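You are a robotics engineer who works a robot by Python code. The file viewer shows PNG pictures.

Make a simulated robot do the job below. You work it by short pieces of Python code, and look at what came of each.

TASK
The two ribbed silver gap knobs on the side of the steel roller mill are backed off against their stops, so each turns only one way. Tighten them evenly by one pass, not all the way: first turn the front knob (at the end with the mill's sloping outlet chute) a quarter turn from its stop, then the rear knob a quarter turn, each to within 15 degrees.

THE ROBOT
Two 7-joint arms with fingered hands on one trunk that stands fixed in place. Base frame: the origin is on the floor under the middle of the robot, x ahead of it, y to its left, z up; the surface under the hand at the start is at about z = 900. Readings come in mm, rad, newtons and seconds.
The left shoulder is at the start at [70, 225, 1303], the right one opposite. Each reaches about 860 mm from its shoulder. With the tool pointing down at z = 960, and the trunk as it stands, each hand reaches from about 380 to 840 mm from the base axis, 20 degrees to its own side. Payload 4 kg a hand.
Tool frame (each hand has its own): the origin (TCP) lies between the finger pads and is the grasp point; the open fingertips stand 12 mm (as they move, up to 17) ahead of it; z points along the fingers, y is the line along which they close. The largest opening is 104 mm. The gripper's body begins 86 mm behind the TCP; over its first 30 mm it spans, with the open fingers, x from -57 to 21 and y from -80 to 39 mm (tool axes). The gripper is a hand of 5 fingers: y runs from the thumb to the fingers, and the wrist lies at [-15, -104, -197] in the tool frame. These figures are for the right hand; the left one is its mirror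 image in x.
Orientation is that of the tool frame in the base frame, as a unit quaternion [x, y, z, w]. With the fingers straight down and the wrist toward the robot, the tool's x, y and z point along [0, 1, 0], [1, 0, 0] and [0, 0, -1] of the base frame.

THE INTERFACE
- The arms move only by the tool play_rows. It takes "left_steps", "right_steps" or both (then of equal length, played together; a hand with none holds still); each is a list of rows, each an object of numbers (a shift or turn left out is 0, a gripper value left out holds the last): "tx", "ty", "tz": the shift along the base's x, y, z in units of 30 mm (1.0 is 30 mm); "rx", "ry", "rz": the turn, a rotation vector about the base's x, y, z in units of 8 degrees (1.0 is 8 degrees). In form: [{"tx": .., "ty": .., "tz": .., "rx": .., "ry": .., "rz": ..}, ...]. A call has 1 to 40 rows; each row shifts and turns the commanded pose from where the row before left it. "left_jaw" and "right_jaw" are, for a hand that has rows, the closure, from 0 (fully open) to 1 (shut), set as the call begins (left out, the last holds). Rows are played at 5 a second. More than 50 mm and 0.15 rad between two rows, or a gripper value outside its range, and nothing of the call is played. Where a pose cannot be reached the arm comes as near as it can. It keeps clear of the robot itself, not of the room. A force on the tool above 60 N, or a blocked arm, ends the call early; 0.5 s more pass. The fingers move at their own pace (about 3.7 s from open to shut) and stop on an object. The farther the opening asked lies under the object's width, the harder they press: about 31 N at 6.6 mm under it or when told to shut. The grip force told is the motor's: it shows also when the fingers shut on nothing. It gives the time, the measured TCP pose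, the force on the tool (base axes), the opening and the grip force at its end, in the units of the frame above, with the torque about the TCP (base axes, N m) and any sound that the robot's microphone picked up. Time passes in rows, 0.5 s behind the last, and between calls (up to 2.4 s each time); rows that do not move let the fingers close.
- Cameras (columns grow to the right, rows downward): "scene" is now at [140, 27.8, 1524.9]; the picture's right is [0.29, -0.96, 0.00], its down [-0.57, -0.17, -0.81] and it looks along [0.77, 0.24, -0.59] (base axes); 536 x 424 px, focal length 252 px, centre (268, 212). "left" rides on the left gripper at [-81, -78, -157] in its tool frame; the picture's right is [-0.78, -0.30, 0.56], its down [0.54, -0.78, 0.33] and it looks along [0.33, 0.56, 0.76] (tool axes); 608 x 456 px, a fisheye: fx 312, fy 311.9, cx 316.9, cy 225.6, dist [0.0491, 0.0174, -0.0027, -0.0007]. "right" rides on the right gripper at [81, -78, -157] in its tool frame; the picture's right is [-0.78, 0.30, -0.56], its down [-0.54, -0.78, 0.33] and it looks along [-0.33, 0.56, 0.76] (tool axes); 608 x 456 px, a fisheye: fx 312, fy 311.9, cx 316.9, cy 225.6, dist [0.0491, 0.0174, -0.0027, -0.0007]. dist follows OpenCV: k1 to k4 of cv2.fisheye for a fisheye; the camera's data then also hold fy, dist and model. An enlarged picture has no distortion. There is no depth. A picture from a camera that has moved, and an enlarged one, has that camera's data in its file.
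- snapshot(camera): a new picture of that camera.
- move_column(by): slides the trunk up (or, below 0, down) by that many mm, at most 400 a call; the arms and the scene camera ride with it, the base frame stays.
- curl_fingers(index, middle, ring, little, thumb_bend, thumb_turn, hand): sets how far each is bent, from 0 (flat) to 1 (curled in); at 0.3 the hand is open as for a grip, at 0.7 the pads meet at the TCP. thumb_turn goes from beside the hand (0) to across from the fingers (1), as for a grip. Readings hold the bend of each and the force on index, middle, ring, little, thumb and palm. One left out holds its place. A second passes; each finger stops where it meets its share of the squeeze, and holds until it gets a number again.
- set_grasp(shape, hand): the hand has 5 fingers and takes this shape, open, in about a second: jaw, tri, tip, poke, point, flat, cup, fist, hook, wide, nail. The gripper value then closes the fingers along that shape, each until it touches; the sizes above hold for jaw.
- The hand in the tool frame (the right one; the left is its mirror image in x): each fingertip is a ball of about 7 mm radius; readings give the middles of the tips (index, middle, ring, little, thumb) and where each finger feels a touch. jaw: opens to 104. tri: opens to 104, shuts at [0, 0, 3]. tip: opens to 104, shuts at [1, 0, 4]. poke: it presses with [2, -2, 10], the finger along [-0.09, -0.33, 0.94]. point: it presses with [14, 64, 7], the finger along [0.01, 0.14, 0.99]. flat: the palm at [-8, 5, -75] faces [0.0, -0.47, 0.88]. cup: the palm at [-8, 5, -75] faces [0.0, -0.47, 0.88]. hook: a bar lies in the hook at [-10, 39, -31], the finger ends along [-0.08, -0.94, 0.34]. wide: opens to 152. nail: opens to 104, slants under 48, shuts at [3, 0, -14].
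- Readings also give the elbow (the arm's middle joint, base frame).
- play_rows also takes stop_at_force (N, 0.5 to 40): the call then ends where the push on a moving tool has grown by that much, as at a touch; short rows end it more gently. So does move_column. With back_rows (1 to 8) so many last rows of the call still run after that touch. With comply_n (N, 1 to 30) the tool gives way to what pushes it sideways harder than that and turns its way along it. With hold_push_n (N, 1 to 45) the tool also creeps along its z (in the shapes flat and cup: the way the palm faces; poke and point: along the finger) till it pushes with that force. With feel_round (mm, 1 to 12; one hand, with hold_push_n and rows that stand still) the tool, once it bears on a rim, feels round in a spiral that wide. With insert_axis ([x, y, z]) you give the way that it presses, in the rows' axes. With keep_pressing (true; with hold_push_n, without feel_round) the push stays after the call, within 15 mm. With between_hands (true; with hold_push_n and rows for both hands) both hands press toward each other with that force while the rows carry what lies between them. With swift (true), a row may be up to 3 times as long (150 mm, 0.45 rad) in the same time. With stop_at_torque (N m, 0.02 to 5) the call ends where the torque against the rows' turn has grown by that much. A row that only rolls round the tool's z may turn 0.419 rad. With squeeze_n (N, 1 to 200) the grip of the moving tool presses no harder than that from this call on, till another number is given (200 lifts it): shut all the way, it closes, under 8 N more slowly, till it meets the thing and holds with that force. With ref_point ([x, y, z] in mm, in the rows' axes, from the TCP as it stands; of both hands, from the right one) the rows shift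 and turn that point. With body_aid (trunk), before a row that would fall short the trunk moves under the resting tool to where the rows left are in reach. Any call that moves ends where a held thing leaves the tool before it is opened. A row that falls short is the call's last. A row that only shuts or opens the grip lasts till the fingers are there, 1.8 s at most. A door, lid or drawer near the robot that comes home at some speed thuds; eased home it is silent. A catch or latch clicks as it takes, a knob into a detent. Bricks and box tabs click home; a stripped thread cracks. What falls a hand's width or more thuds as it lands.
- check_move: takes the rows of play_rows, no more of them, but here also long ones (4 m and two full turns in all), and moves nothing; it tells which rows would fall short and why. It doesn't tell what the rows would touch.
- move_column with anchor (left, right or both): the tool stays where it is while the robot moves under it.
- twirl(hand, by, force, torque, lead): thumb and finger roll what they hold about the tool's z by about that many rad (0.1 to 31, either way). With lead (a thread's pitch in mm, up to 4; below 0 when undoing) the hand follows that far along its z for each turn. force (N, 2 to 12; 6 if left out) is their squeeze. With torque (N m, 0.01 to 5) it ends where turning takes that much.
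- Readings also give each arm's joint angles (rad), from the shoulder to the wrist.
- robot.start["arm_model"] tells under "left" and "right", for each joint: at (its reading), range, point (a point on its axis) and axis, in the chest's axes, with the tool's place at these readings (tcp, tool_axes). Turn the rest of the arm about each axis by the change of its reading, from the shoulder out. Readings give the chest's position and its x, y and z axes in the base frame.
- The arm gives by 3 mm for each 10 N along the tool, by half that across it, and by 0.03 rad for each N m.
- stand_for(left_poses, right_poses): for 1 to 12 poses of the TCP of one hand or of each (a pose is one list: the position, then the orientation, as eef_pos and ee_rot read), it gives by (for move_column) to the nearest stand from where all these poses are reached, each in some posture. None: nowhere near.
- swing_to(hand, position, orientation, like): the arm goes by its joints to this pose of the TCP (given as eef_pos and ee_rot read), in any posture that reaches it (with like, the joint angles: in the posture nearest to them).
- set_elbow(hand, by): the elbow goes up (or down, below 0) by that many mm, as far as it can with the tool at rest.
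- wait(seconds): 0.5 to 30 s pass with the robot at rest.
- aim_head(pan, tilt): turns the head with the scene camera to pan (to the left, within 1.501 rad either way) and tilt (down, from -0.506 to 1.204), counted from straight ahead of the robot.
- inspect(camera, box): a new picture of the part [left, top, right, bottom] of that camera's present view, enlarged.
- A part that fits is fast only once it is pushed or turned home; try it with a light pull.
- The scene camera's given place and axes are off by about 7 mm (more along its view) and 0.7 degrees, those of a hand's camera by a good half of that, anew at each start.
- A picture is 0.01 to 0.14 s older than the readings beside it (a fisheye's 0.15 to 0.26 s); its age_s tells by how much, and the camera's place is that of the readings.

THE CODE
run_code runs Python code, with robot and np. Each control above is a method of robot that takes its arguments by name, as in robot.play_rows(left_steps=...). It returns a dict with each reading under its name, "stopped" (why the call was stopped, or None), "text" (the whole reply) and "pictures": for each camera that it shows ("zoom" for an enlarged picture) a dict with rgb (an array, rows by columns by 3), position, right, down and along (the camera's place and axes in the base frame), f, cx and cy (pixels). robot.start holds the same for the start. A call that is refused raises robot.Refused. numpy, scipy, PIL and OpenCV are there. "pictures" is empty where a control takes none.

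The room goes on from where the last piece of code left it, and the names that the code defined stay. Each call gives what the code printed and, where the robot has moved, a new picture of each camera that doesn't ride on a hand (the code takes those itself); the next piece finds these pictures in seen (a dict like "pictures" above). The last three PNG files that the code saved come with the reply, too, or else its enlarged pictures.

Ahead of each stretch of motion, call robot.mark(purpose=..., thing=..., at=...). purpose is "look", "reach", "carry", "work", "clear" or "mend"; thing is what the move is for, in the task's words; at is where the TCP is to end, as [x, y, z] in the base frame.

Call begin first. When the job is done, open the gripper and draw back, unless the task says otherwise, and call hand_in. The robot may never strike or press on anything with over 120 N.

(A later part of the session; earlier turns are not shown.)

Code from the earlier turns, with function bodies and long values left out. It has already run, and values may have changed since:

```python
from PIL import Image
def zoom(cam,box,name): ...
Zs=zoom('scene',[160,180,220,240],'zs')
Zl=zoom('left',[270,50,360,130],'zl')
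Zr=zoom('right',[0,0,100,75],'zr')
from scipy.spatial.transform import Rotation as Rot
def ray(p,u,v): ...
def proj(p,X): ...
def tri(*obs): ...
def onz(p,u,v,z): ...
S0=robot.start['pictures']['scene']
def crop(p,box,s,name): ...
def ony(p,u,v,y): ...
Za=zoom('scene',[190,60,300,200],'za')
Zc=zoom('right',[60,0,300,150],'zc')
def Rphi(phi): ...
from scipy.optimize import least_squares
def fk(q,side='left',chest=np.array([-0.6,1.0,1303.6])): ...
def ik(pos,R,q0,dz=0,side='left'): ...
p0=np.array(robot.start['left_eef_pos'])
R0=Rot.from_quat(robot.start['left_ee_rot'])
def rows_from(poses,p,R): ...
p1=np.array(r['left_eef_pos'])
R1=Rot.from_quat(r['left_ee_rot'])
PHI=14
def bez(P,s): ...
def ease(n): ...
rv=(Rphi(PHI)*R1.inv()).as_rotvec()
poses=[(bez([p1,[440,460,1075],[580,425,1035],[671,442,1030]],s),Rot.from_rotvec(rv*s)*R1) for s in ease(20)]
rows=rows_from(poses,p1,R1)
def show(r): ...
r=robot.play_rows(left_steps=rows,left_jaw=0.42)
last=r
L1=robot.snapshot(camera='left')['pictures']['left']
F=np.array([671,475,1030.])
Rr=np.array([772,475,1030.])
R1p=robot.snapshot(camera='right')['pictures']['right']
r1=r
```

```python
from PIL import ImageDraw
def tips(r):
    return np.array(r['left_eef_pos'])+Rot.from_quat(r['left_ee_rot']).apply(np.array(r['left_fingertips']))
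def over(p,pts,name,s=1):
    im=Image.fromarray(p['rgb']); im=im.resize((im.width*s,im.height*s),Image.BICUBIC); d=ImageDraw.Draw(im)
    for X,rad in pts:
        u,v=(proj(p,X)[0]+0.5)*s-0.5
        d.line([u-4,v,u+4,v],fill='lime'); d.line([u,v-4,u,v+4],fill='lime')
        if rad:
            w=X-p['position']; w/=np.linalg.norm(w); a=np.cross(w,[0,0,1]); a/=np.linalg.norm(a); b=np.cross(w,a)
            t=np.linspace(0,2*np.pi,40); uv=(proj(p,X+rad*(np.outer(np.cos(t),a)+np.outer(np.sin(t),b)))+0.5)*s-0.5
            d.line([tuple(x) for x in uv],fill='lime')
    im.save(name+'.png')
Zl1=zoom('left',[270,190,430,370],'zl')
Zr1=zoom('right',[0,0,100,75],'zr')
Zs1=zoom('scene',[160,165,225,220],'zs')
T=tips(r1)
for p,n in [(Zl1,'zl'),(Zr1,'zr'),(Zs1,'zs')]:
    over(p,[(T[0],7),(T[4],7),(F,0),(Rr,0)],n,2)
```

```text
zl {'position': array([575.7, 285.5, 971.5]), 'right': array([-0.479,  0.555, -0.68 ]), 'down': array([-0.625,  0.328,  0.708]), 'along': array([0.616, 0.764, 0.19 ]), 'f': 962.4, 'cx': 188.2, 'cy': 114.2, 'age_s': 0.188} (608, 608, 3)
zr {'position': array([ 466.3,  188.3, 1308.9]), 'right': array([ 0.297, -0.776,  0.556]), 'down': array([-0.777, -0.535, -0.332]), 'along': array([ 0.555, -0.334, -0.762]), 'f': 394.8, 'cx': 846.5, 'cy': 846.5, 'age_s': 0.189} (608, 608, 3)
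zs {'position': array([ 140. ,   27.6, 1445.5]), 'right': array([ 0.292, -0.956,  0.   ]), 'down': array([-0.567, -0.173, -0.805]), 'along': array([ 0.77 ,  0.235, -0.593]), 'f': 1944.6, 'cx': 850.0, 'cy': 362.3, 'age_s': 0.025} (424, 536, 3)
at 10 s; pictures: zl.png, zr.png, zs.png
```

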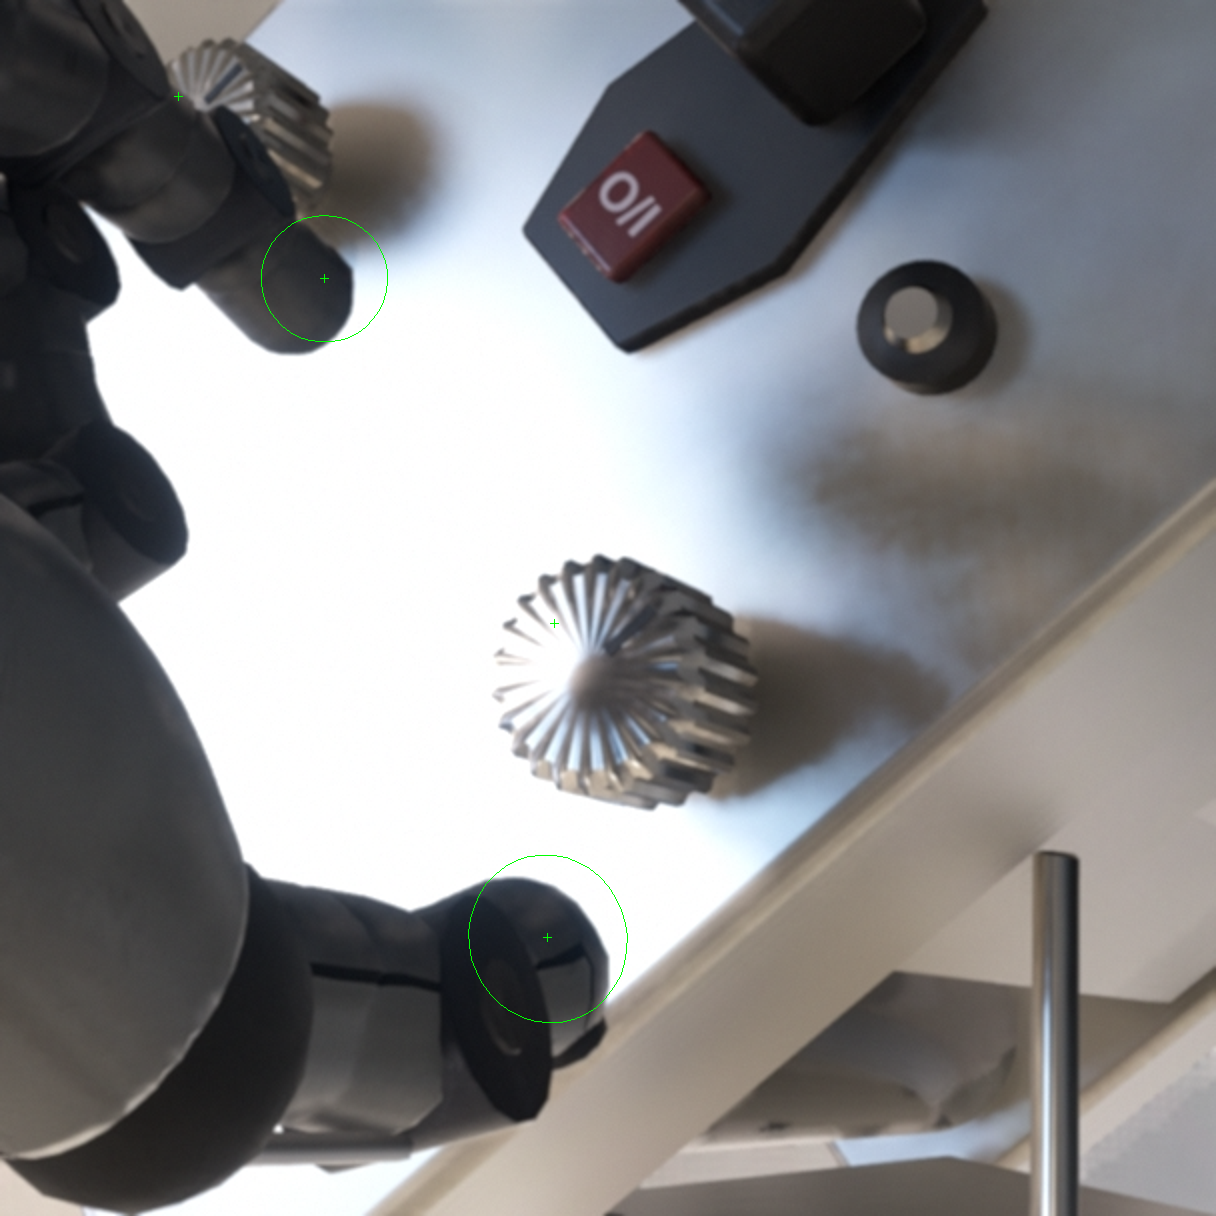

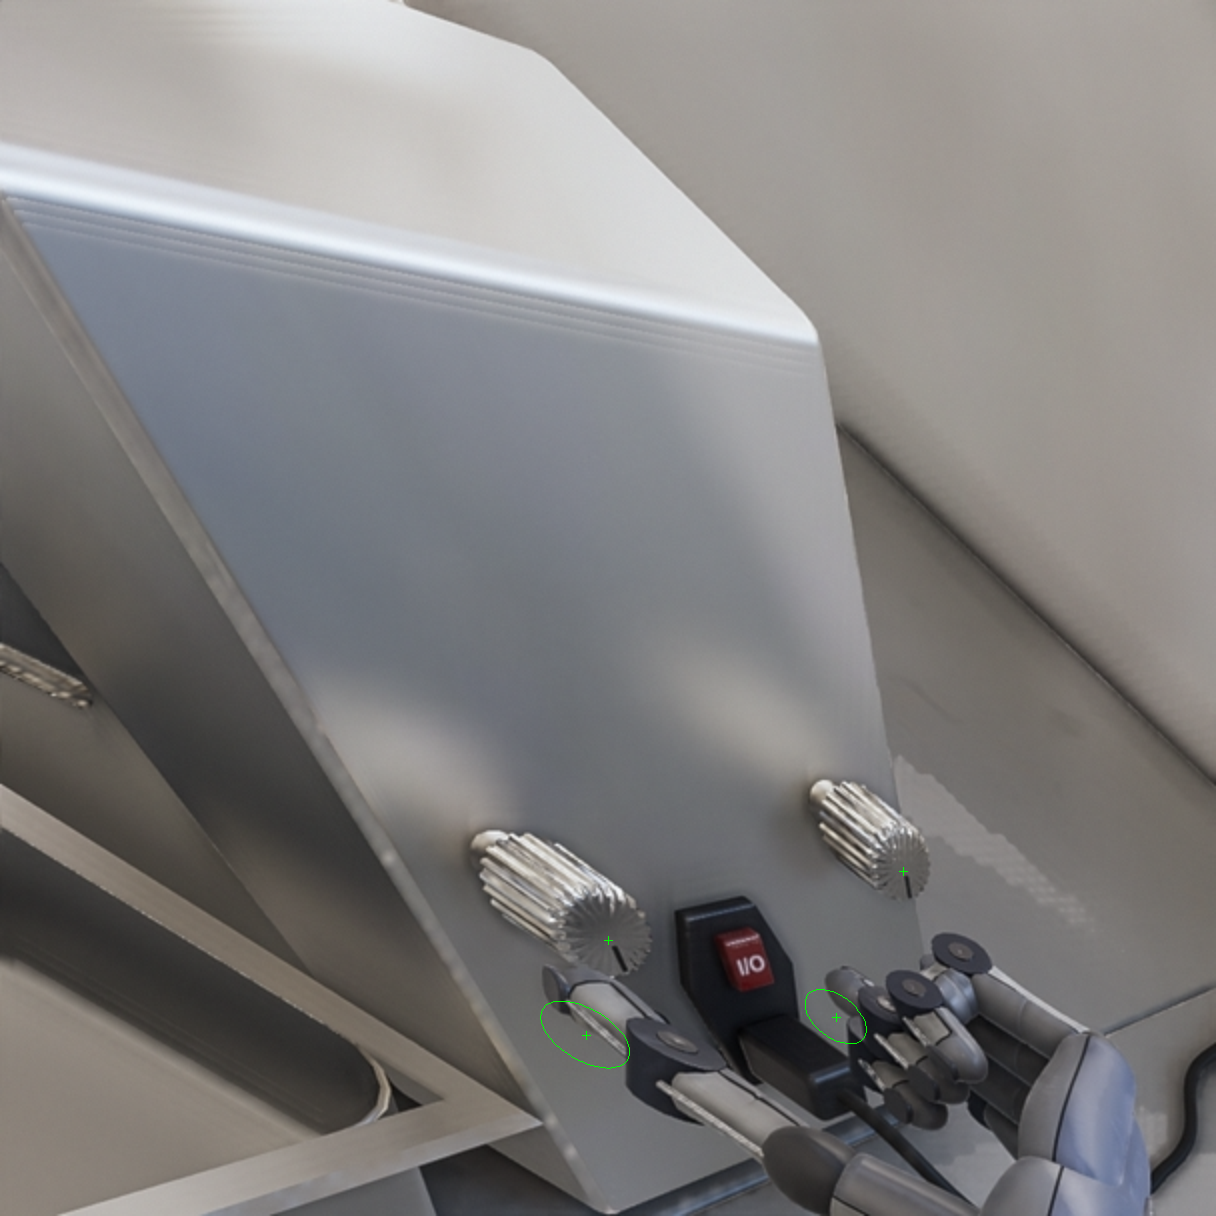

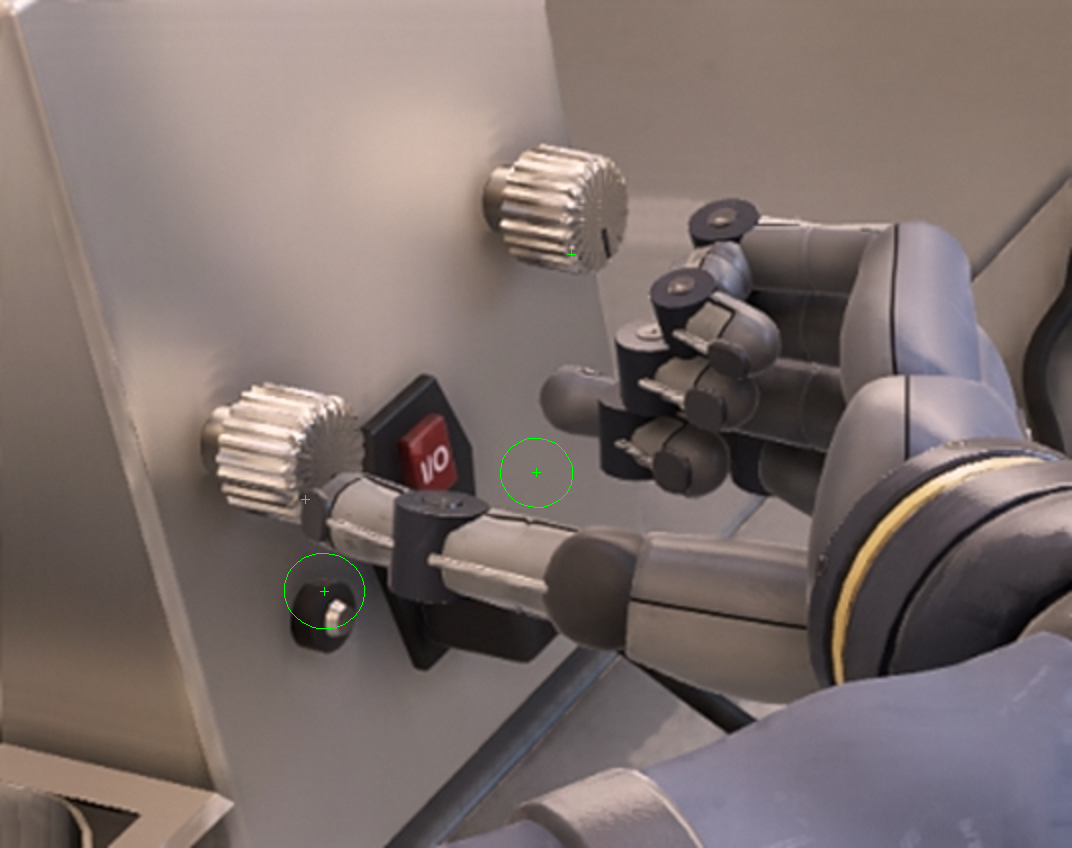

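```python
def corr(p,e):
    B=np.stack([p['right'],p['down'],p['along']],1); B2=B@Rot.from_rotvec(e[3:]).as_matrix()
    q=dict(p); q['position']=p['position']+B@e[:3]; q['right'],q['down'],q['along']=B2.T; return q
h=lambda u,v:(u/2-.25,v/2-.25)
obs=[('l',Zl1,'F',h(592,675),1),('l',Zl1,'R',h(199,105),1.5),('l',Zl1,'B',h(911,313),1),('l',Zl1,'S',h(630,202),1.5),('l',Zl1,'ti',h(292,290),3),('l',Zl1,'tt',h(527,961),4),
('r',Zr,'F',(302.4,467.4),1),('r',Zr,'R',(451.6,432.6),1),('r',Zr,'B',(328.6,519.4),1),('r',Zr,'S',(374.6,483),1),('r',Zr1,'ti',h(855,993),3),('r',Zr1,'tt',h(590,1000),5),
('s',Zs1,'F',h(330,458),2),('s',Zs1,'R',h(601,215),1.5),('s',Zs1,'B',h(339,619),1.5),('s',Zs1,'S',h(434,464),1.5),('s',Zs1,'ti',h(575,401),2),('s',Zs1,'tt',h(360,515),4),
('s',Zs,'F',(227.1,252.1),1.5),('s',Zs,'R',(341.6,133.4),1.5),('s',Zs,'B',(230.9,313.1),1.5),('s',Zs,'S',(269.9,242.1),1.5),
('l',Zl,'F',(332,396),3),('l',Zl,'R',(220.5,191),3),('l',Zl,'B',(372,540),4),
('s',S0,'p1',(215,264.5),.7),('r',P0right,'p1',(78,177),1),('l',P0left,'p1',(434,118),1),
('s',S0,'p2',(259,276),.7),('r',P0right,'p2',(170,240),1),('l',P0left,'p2',(503,71),1),
('s',S0,'p3',(243.5,220.5),.7),('r',P0right,'p3',(178,79),1),('l',P0left,'p3',(376,57),1),
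('r',P0right,'p4',(248,131),1),('l',P0left,'p4',(430,19),1)]
init={'F':F,'R':Rr,'B':[688,490,980],'S':[720,491,997],'p1':[603,345,912],'p2':[602,198,912],'p3':[838,343,912],'p4':[835,194,912]}
known={'ti':T[0],'tt':T[4]}
def BA():
    names=list(init); cams=['l','r','s']
    def f(x):
        E={c:x[6*i:6*i+6] for i,c in enumerate(cams)}; X=dict(known); X.update({n:x[18+3*i:21+3*i] for i,n in enumerate(names)})
        res=[(proj(corr(p,E[c]),X[n])[0]-uv)/s for c,p,n,uv,s in obs]
        for c,k in zip(cams,[.55,.55,1]): res+= [E[c][:3]/(k*np.array([5,5,8])),E[c][3:]/np.radians(.5*k)]
        return np.concatenate(res)
    s=least_squares(f,np.r_[np.zeros(18),np.concatenate([np.array(init[n],float) for n in names])],x_scale='jac')
    sd=np.sqrt(np.diag(np.linalg.inv(s.jac.T@s.jac)))
    E={c:s.x[6*i:6*i+6] for i,c in enumerate(cams)}; X={n:s.x[18+3*i:21+3*i] for i,n in enumerate(names)}
    for c in cams: print(c,E[c][:3],np.degrees(E[c][3:]))
    for i,n in enumerate(names): print(n,X[n],sd[18+3*i:21+3*i])
    print('cost',2*s.cost,[(o[0],o[2],s.fun[2*i:2*i+2].round(1)) for i,o in enumerate(obs) if np.abs(s.fun[2*i:2*i+2]).max()>1.2])
    return E,X
E,X=BA()
# knob size
c=corr(Zl1,E['l'])
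for uv in [(598,555),(495,657),(540,776),(515,750),(545,577)]:
    print(np.linalg.norm((ony(c,*h(*uv),X['F'][1]+1)-X['F'])[[0,2]]))
print('mark',ony(c,*h(612,650),X['F'][1])-X['F'],ony(c,*h(650,610),X['F'][1])-X['F'])
c=corr(Zl,E['l'])
for uv in [(332,396),(281,442),(259,460)]: print(onz(c,*uv,X['F'][2]))
```

```text
l [ 2.024 -2.4    3.477] [-0.423  0.079 -0.004]
r [-3.639  4.018  1.039] [-0.262 -0.278 -0.299]
s [-1.553  4.152  0.988] [-0.578 -0.412 -0.595]
F [ 663.027  474.243 1027.118] [0.601 0.634 0.428]
R [ 765.169  474.823 1026.093] [0.896 0.709 0.486]
B [676.043 491.557 976.92 ] [0.697 0.795 0.503]
S [712.916 490.206 992.072] [0.839 0.829 0.509]
p1 [595.403 344.308 915.094] [1.96  1.384 3.043]
p2 [595.685 200.387 913.052] [2.23  1.427 3.541]
p3 [823.524 342.21  915.45 ] [4.57  1.735 4.176]
p4 [825.517 196.834 910.203] [6.154 2.004 5.691]
cost 34.12983130725246 [('l', 'ti', array([ 1.7, -0.4])), ('r', 'tt', array([1.5, 1. ]))]
13.053368862362676
12.808202031328971
12.216324255612447
12.309482410414937
12.772294701313402
mark [ 0.418  0.    -3.495] [ 0.758  0.    -9.49 ]
[ 664.013  474.414 1027.118]
[ 663.481  490.593 1027.118]
[ 663.804  497.48  1027.118]
at 10 s; pictures: none, as the robot has not moved
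```

```python
F=np.array([663.3,474.3,1027.0]); Rr=np.array([765.2,474.8,1026.5])
def cur(r): return np.array(r['left_eef_pos']),Rot.from_quat(r['left_ee_rot'])
p1,R1=cur(last)
goal=np.array([663.3,478.5,1027.0])
robot.mark(purpose="reach",thing="front gap knob",at=goal.tolist())
rv=(Rphi(PHI)*R1.inv()).as_rotvec(); print(np.degrees(rv))
poses=[(bez([p1,goal-[0,20,0],goal],s),R1) for s in [0.2,0.45,0.68,0.87,1.0]]
r=robot.play_rows(left_steps=rows_from(poses,p1,R1),left_jaw=0.55,stop_at_force=6); show(r); last=r
Zl2=zoom('left',[290,200,450,380],'zl')
T2=tips(r)
over(corr(Zl2,E['l']),[(T2[0],7),(T2[4],7),(F,0),(Rr,0)],'zl',2)
Zs2=zoom('scene',[160,165,225,220],'zs')
over(corr(Zs2,E['s']),[(T2[0],7),(T2[4],7),(F,0),(Rr,0)],'zs',2)
```

```text
[ 0.086 -0.136 -0.242]
stopped None
time_s 12.3
left_eef_pos [665.1, 477.6, 1027.2]
left_ee_rot [-0.557, -0.437, -0.433, 0.558]
left_ft_force [0.4, 0.5, 1.2]
left_moment [0.0, -0.02, 0.02]
left_grip_width 45.9
left_gripper_force 0.1
left_finger forces [0.2, 0.0, 0.1, 0.0, 0.0, 0.0]
left_fingertips [[-0.5, 31.3, 4.4], [8.4, -4.6, -46.5], [24.7, -6.6, -54.5], [36.1, -8.1, -61.4], [-0.9, -30.9, 3.3]]
left_joint angles [0.967, 0.7, -1.065, 1.354, -0.311, -1.485, -0.194]
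left_elbow [293.4, 422.6, 1081.7]
chest position [-0.1, 0.3, 1224.1]
right_eef_pos [544.0, 106.1, 1149.4]
>> left joints allow a turn about the tool's z of: [1.396, -1.571]
zl {'position': array([569.6, 319.2, 968.4]), 'right': array([-0.478,  0.554, -0.682]), 'down': array([-0.625,  0.331,  0.707]), 'along': array([0.617, 0.764, 0.188]), 'f': 936.6, 'cx': 120.3, 'cy': 81.0, 'age_s': 0.175} (608, 608, 3)
zs {'position': array([ 140. ,   27.6, 1445.5]), 'right': array([ 0.292, -0.956,  0.   ]), 'down': array([-0.567, -0.173, -0.805]), 'along': array([ 0.77 ,  0.235, -0.593]), 'f': 1944.6, 'cx': 850.0, 'cy': 362.3, 'age_s': 0.044} (424, 536, 3)
at 12 s; pictures: scene, zl.png, zs.png
```

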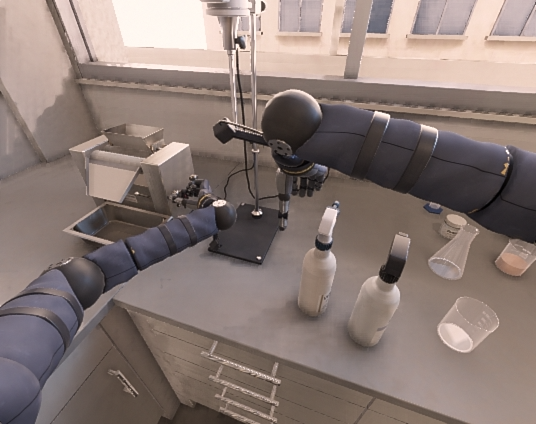

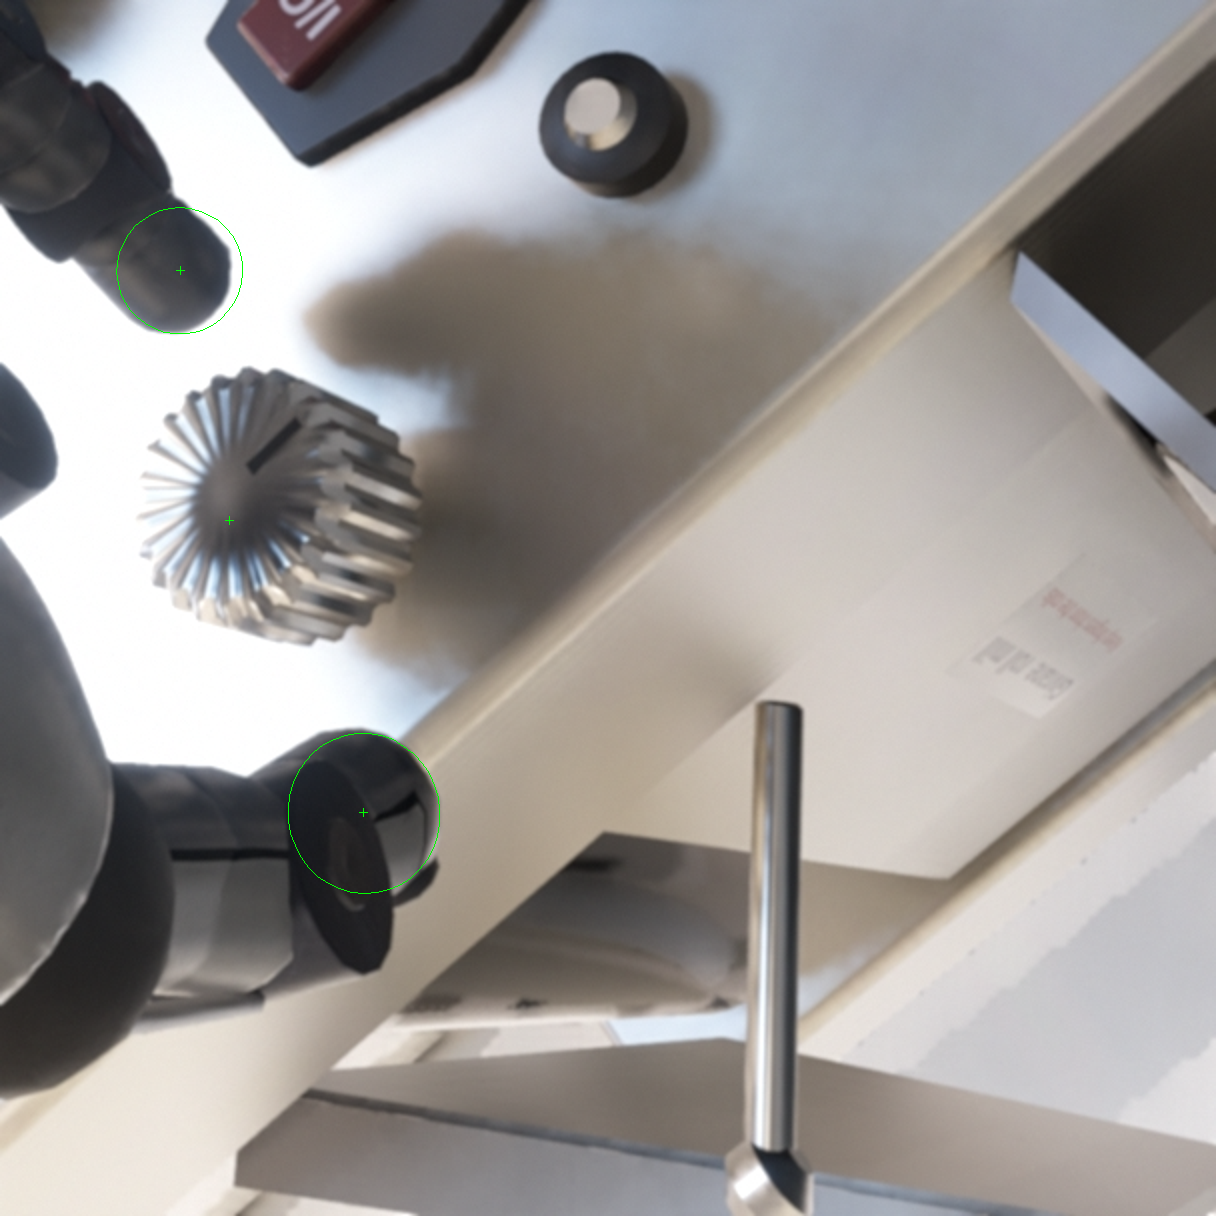

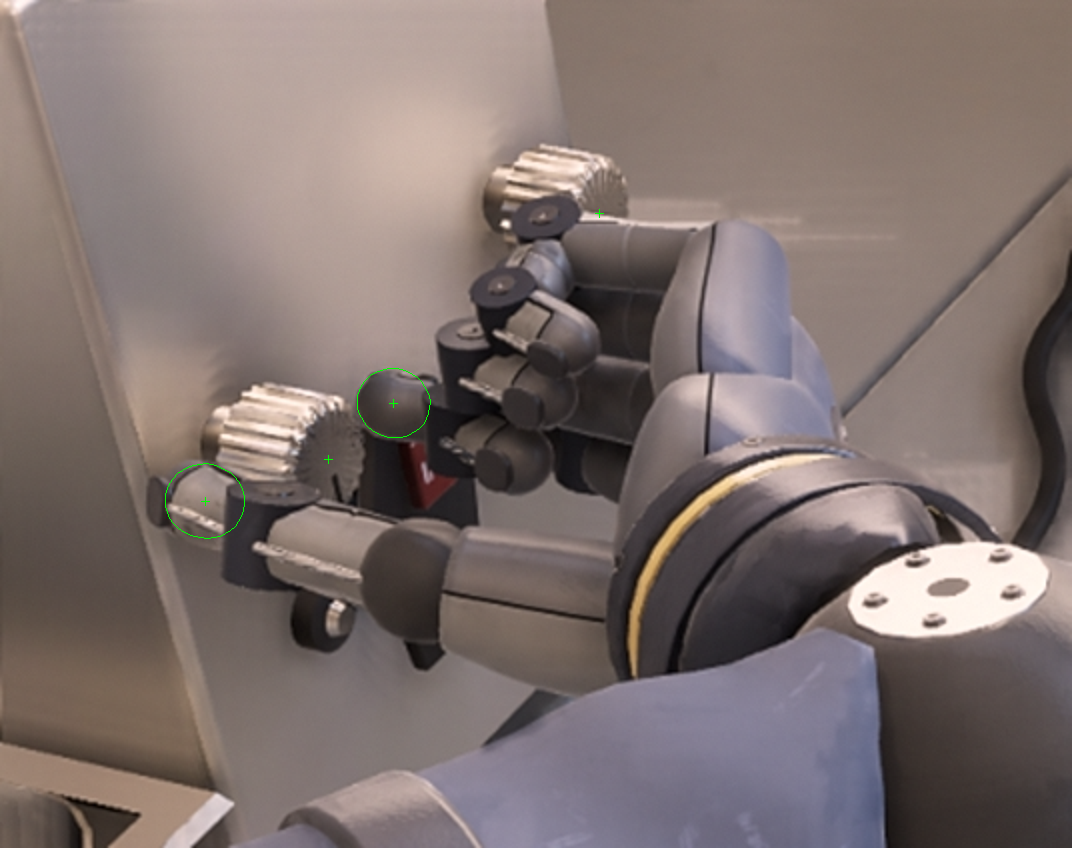

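```python
def markang(p,cam,a,b,y=474.5):
    c=corr(p,E[cam]); A=ony(c,*a,y); B=ony(c,*b,y); d=B-A
    return round(float(np.degrees(np.arctan2(-d[0],-d[2]))),1)   # clockwise seen from outside, 0 = down
c=corr(Zl2,E['l']); K=ony(c,*h(232,494),474.3); p1,R1=cur(last); print(K,R1.inv().apply(K-p1))
print('mark0',markang(Zl2,'l',h(252,469),h(299,422)),markang(Zl2,'l',h(232,494),h(299,422)))
robot.mark(purpose="work",thing="front gap knob",at=goal.tolist())
r=robot.twirl(hand='left',by=1.4,force=6,torque=0.12); show(r); last=r
Zl3=zoom('left',[300,225,400,325],'zl')
over(corr(Zl3,E['l']),[],'zl',2)
Zs3=zoom('scene',[160,165,225,220],'zs')
over(corr(Zs3,E['s']),[],'zs',2)
```

```text
[ 665.225  474.3   1025.195] [-1.926  0.594 -3.296]
mark0 -0.4 -2.8
stopped the twist at the wrist rose to the torque asked for
time_s 30.0
left_eef_pos [664.1, 477.9, 1028.8]
left_ee_rot [0.562, 0.431, 0.429, -0.56]
left_ft_force [0.1, 0.6, 0.2]
left_moment [0.01, 0.01, -0.01]
left_grip_width 41.5
left_gripper_force 0.1
left_finger forces [0.0, 0.0, 0.0, 0.1, 0.0, 0.0]
left_fingertips [[0.1, 28.3, 4.7], [8.4, -4.6, -46.5], [24.7, -6.6, -54.5], [36.3, -10.0, -62.1], [0.3, -29.1, 3.0]]
left_joint angles [0.965, 0.703, -1.052, 1.36, -0.298, -1.482, -0.22]
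left_elbow [292.1, 423.8, 1083.8]
chest position [-0.1, 0.3, 1224.1]
right_eef_pos [543.9, 106.1, 1149.4]
>> fingers rolled: 1.1
>> strokes: 2
zl {'position': array([567.6, 320.5, 971.8]), 'right': array([-0.488,  0.554, -0.674]), 'down': array([-0.611,  0.334,  0.718]), 'along': array([0.623, 0.762, 0.176]), 'f': 1804.9, 'cx': 101.4, 'cy': 3.0, 'age_s': 0.166} (608, 608, 3)
zs {'position': array([ 140. ,   27.7, 1445.5]), 'right': array([ 0.292, -0.956,  0.   ]), 'down': array([-0.567, -0.173, -0.805]), 'along': array([ 0.77 ,  0.235, -0.593]), 'f': 1944.6, 'cx': 850.0, 'cy': 362.3, 'age_s': 0.036} (424, 536, 3)
at 30 s; pictures: scene, zl.png, zs.png
```

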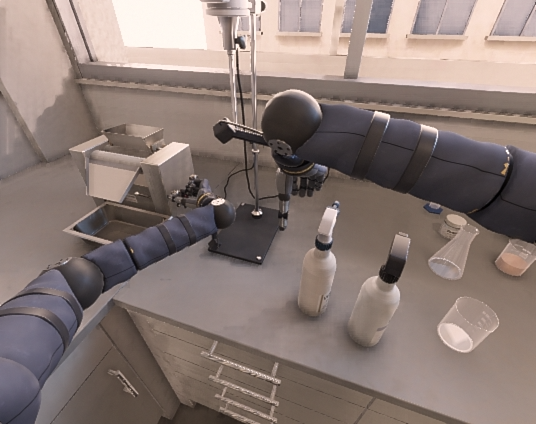

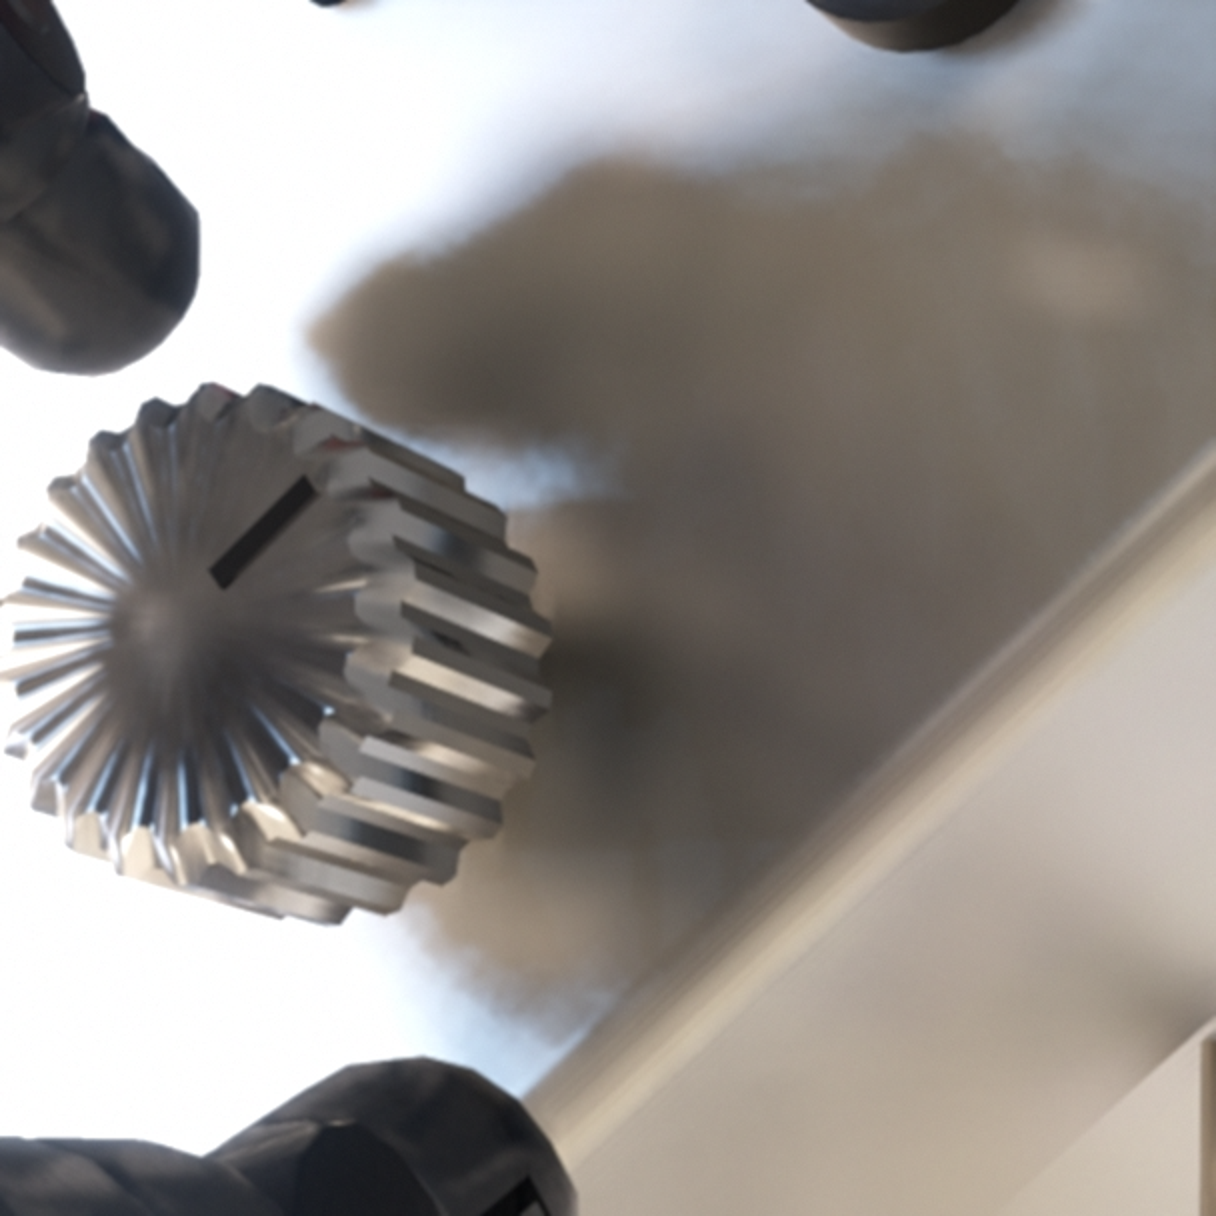

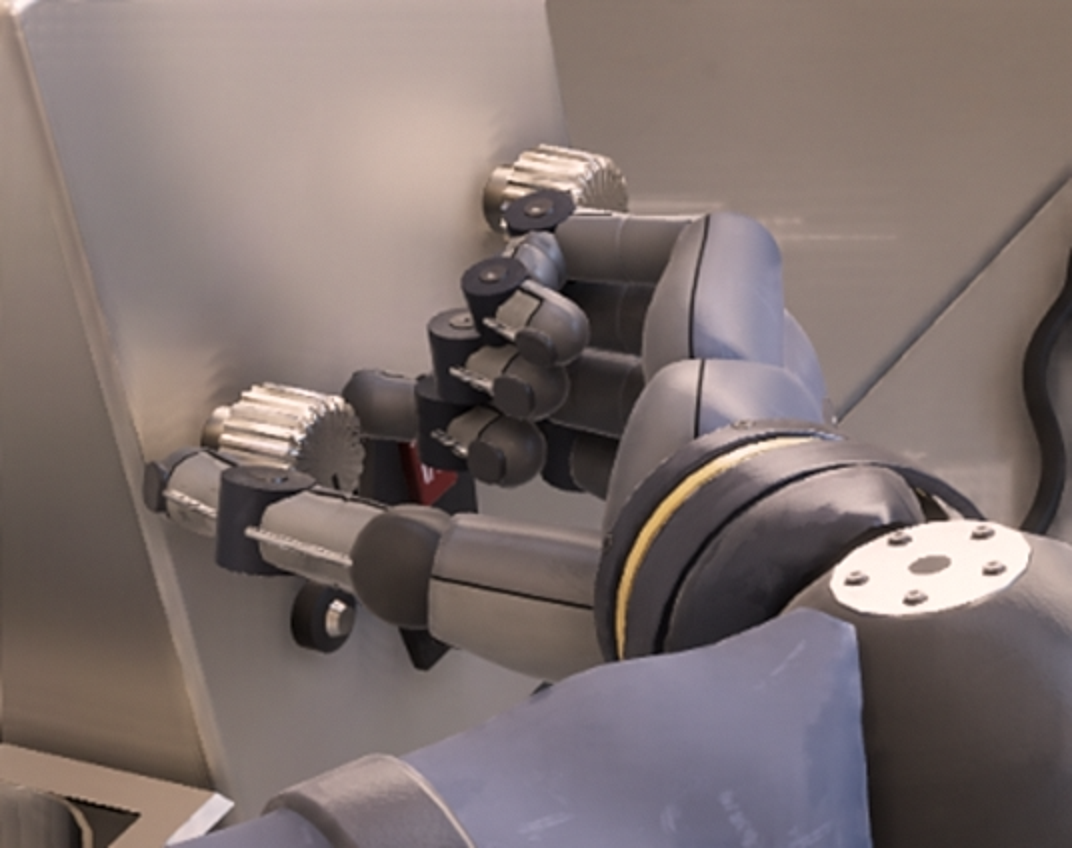

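```python
print('mark',markang(Zl3,'l',h(217,580),h(311,483)))
c=corr(Zl3,E['l']); K=ony(c,*h(172,625),474.3); p1,R1=cur(last); print(K,R1.inv().apply(K-p1))
def hp(C,phi,beta=-15,back=0):
    R=Rphi(phi)*Rot.from_rotvec([0,np.radians(beta),0])
    return np.array(C)-R.apply([0,0,3.8])-[0,back,0],R
CF=np.array([664.2,482.3,1026.3]); CR=np.array([766,482.7,1026.0])
for C,phis in [(CF,[62,40,15,-10,-28]),(CR,[18,-5,-27])]:
    for phi in phis:
        P,R=hp(C,phi); w=P+R.apply([15,-104,-197])
        print(phi,P,'wrist',w.round(),round(np.linalg.norm(w-[70,225,1224])),'cam',(P+R.apply([-81,-78,-157])).round(),'knuckle',(P+R.apply([58,41,-12])).round())
def seg(a,b,n,e=True):
    rv=(b[1]*a[1].inv()).as_rotvec()
    return [(a[0]+s*(b[0]-a[0]),Rot.from_rotvec(rv*s)*a[1]) for s in (ease(n) if e else np.linspace(0,1,n+1)[1:])]
poses=seg(cur(last),hp(CF,62),8,False)+[hp(CF,a) for a in np.linspace(62,-28,13)[1:]]+[hp(CF,-28,back=30),hp(CR,18,back=30),hp(CR,18),hp(CR,-5),hp(CR,-27)]
print(robot.check_move(left_steps=rows_from(poses,*cur(last)))['text'])
print('shaft tip',tri((corr(Za,E['s']),248,322),(corr(Zc,E['r']),490,12)), ony(corr(Za,E['s']),248,322,270))
print('rod base',tri((corr(S0,E['s']),257,231),(corr(P0right,E['r']),199,116),(corr(P0left,E['l']),412,42)))
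Zq=zoom('scene',[170,170,290,270],'zq')
```

```text
mark -0.4
[ 665.507  474.3   1026.333] [-2.031  2.002 -3.591]
62 [ 665.068  478.629 1026.762] wrist [ 674.  292. 1149.] 612 cam [ 595.  306. 1078.] knuckle [ 737.  482. 1018.]
40 [ 664.832  478.629 1027.053] wrist [ 627.  292. 1144.] 567 cam [ 581.  306. 1048.] knuckle [ 734.  482. 1046.]
15 [ 664.455  478.629 1027.25 ] wrist [ 581.  292. 1117.] 526 cam [ 579.  306. 1011.] knuckle [ 719.  482. 1074.]
-10 [ 664.029  478.629 1027.269] wrist [ 550.  292. 1074.] 508 cam [594. 306. 977.] knuckle [ 694.  482. 1093.]
-28 [ 663.738  478.629 1027.168] wrist [ 541.  292. 1036.] 512 cam [613. 306. 957.] knuckle [ 672.  482. 1099.]
18 [ 766.304  479.029 1026.935] wrist [ 688.  293. 1121.] 630 cam [ 681.  306. 1015.] knuckle [ 824.  482. 1071.]
-5 [ 765.914  479.029 1026.98 ] wrist [ 657.  293. 1083.] 607 cam [691. 306. 983.] knuckle [ 802.  482. 1089.]
-27 [ 765.553  479.029 1026.876] wrist [ 643.  293. 1038.] 606 cam [713. 306. 958.] knuckle [ 775.  482. 1098.]
every row is in reach
left fingertips at the last pose, as now bent (base frame): [[791.0, 484.0, 1039.0], [753.0, 436.0, 1044.0], [742.0, 433.0, 1058.0], [735.0, 429.0, 1069.0], [740.0, 482.0, 1014.0]]
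shaft tip (array([ 655.814,  266.501, 1235.163]), [3.0, 3.0]) [ 656.969  270.    1235.278]
rod base (array([776.96 , 270.798, 924.498]), [1.7, 1.2, 0.6])
zq {'position': array([ 140. ,   27.7, 1445.5]), 'right': array([ 0.292, -0.956,  0.   ]), 'down': array([-0.567, -0.173, -0.805]), 'along': array([ 0.77 ,  0.235, -0.593]), 'f': 1069.5, 'cx': 429.1, 'cy': 178.1, 'age_s': 0.036} (424, 536, 3)
at 30 s; pictures: scene, zq.png
```

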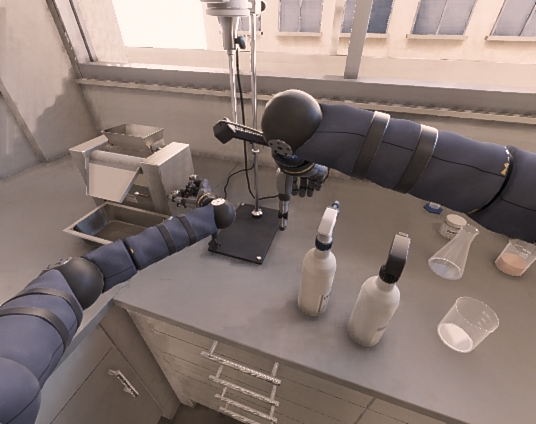

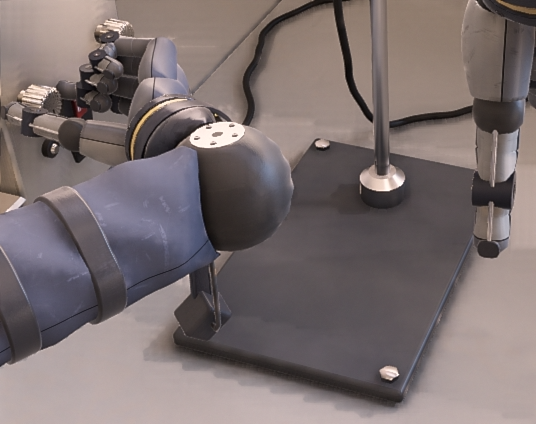

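```python
CF=np.array([664.6,482.3,1026.2])
robot.mark(purpose="reach",thing="front gap knob",at=hp(CF,66)[0].tolist())
r=robot.play_rows(left_steps=rows_from(seg(cur(last),hp(CF,66),10),*cur(last)),stop_at_force=8); show(r); last=r
if r['stopped'] is None:
    Zl4=zoom('left',[280,215,400,335],'zl')
    T2=tips(r); over(corr(Zl4,E['l']),[(T2[0],7),(T2[4],7),(CF-[0,8,0],0)],'zl',2)
    Zs4=zoom('scene',[160,165,225,220],'zs')
    over(corr(Zs4,E['s']),[(T2[0],7),(T2[4],7),(CF-[0,8,0],0)],'zs',2)
```

```text
stopped None
time_s 32.5
left_eef_pos [665.1, 478.5, 1028.2]
left_ee_rot [0.705, 0.234, 0.056, -0.667]
left_ft_force [0.1, 0.5, -0.1]
left_moment [-0.04, -0.04, 0.04]
left_grip_width 41.5
left_gripper_force 0.1
left_finger forces [0.0, 0.0, 0.0, 0.0, 0.1, 0.0]
left_fingertips [[0.1, 28.3, 4.7], [8.4, -4.6, -46.5], [24.7, -6.6, -54.5], [36.3, -10.0, -62.1], [0.3, -29.1, 3.0]]
left_joint angles [1.288, 0.365, -0.997, 0.621, 0.152, -1.674, -1.014]
left_elbow [375.6, 324.2, 1145.0]
chest position [-0.2, 0.6, 1224.1]
right_eef_pos [543.8, 106.3, 1149.5]
>> left joints allow a turn about the tool's z of: [0.175, -2.094]
zl {'position': array([ 599.6,  305.4, 1083.1]), 'right': array([-0.937,  0.338, -0.09 ]), 'down': array([0.081, 0.46 , 0.884]), 'along': array([ 0.34 ,  0.821, -0.458]), 'f': 1497.1, 'cx': 184.8, 'cy': 52.0, 'age_s': 0.174} (608, 608, 3)
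zs {'position': array([ 139.8,   28. , 1445.5]), 'right': array([ 0.292, -0.956,  0.   ]), 'down': array([-0.567, -0.173, -0.805]), 'along': array([ 0.77 ,  0.235, -0.593]), 'f': 1944.6, 'cx': 850.0, 'cy': 362.3, 'age_s': 0.044} (424, 536, 3)
at 32 s; pictures: scene, zl.png, zs.png
```

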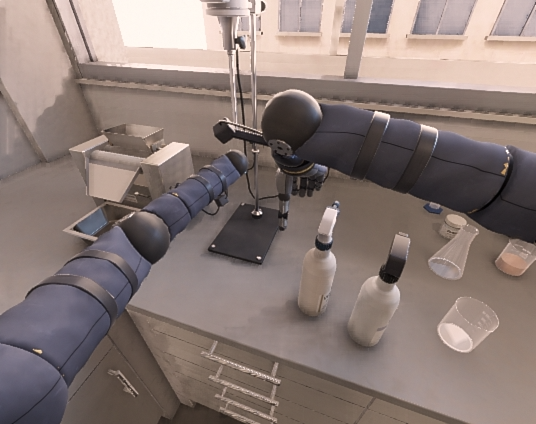

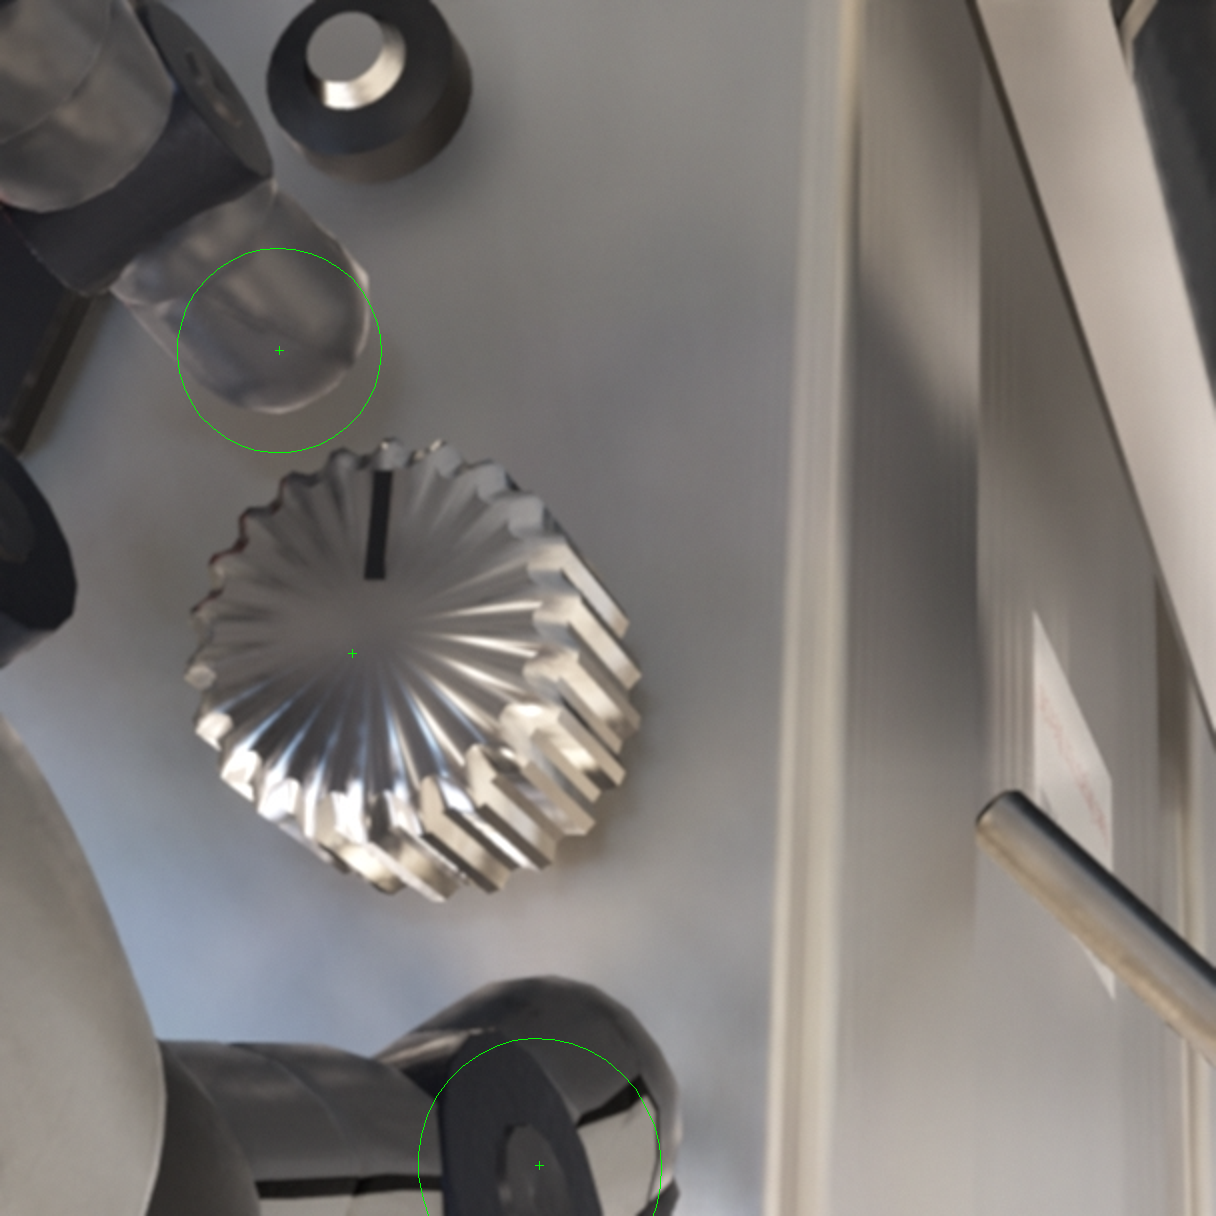

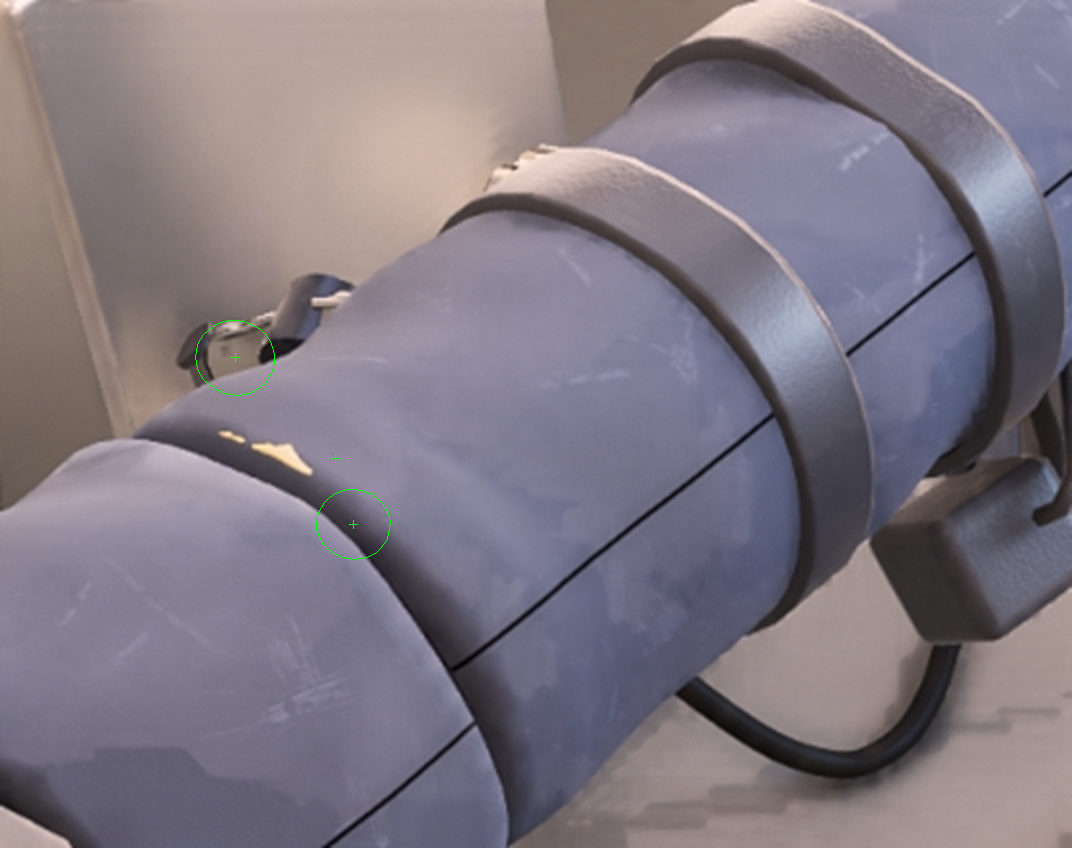

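```python
print('mark',markang(Zl4,'l',h(374,579),h(383,472)))
r=robot.play_rows(left_steps=[dict(tz=-0.03),{},{},{},{}],left_jaw=1.0,squeeze_n=12); show(r); last=r
g=r
def phi_of(r):
    y=cur(r)[1].apply([0,1,0]); return float(np.degrees(np.arctan2(-y[2],y[0])))
def turn(C,deg,n,tq=0.15):
    p,R=cur(last); st=np.diff(np.r_[0,ease(n)])*deg/8
    return robot.play_rows(left_steps=[dict(ry=float(s)) for s in st],ref_point=R.apply([0,0,3.8]).tolist(),stop_at_torque=tq)
if 20<r['left_grip_width']<29 and min(r['left_finger forces'][0],r['left_finger forces'][4])>4 and np.linalg.norm(r['left_ft_force'])<8:
    robot.mark(purpose="work",thing="front gap knob",at=hp(CF,-24)[0].tolist())
    r=turn(CF,-90,18); print('----'); show(r); last=r
    print(phi_of(g),phi_of(r))
Zl5=zoom('left',[280,215,400,335],'zl'); over(Zl5,[],'zl',2)
Zs5=zoom('scene',[160,165,225,220],'zs')
```

```text
mark -0.5
stopped None
time_s 35.0
left_eef_pos [667.1, 479.2, 1026.1]
left_ee_rot [0.705, 0.234, 0.056, -0.667]
left_ft_force [2.0, 1.1, 0.6]
left_moment [-0.01, -0.02, -0.01]
left_grip_width 18.5
left_gripper_force 12.2
left_finger forces [11.8, 0.0, 0.0, 0.1, 10.1, 0.0]
left_fingertips [[-1.2, 14.6, 3.4], [8.5, -1.4, -58.3], [24.8, -5.9, -63.3], [36.3, -5.5, -69.7], [-0.2, -18.8, 1.8]]
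left_joint angles [1.288, 0.361, -0.997, 0.616, 0.152, -1.669, -1.012]
left_elbow [377.0, 326.2, 1145.2]
chest position [0.4, 0.5, 1224.1]
right_eef_pos [544.5, 106.3, 1149.1]
>> left_mean force: [1.26, 0.63, -0.11]
>> left_touch: [[-1.0, 11.1, 4.0], -, -, -, [-1.2, -14.2, 3.9]]
>> right_mean force: [-0.23, 0.37, -0.24]
>> left joints allow a turn about the tool's z of: [0.175, -2.094]
zl {'position': array([ 599.6,  304.9, 1082. ]), 'right': array([-0.937,  0.339, -0.09 ]), 'down': array([0.082, 0.46 , 0.884]), 'along': array([ 0.341,  0.821, -0.458]), 'f': 1497.1, 'cx': 184.8, 'cy': 52.0, 'age_s': 0.182} (608, 608, 3)
zs {'position': array([ 140.6,   27.9, 1445.4]), 'right': array([ 0.292, -0.956,  0.   ]), 'down': array([-0.568, -0.173, -0.805]), 'along': array([ 0.77 ,  0.235, -0.593]), 'f': 1944.6, 'cx': 850.0, 'cy': 362.3, 'age_s': 0.018} (424, 536, 3)
at 35 s; pictures: scene, zl.png, zs.png
```

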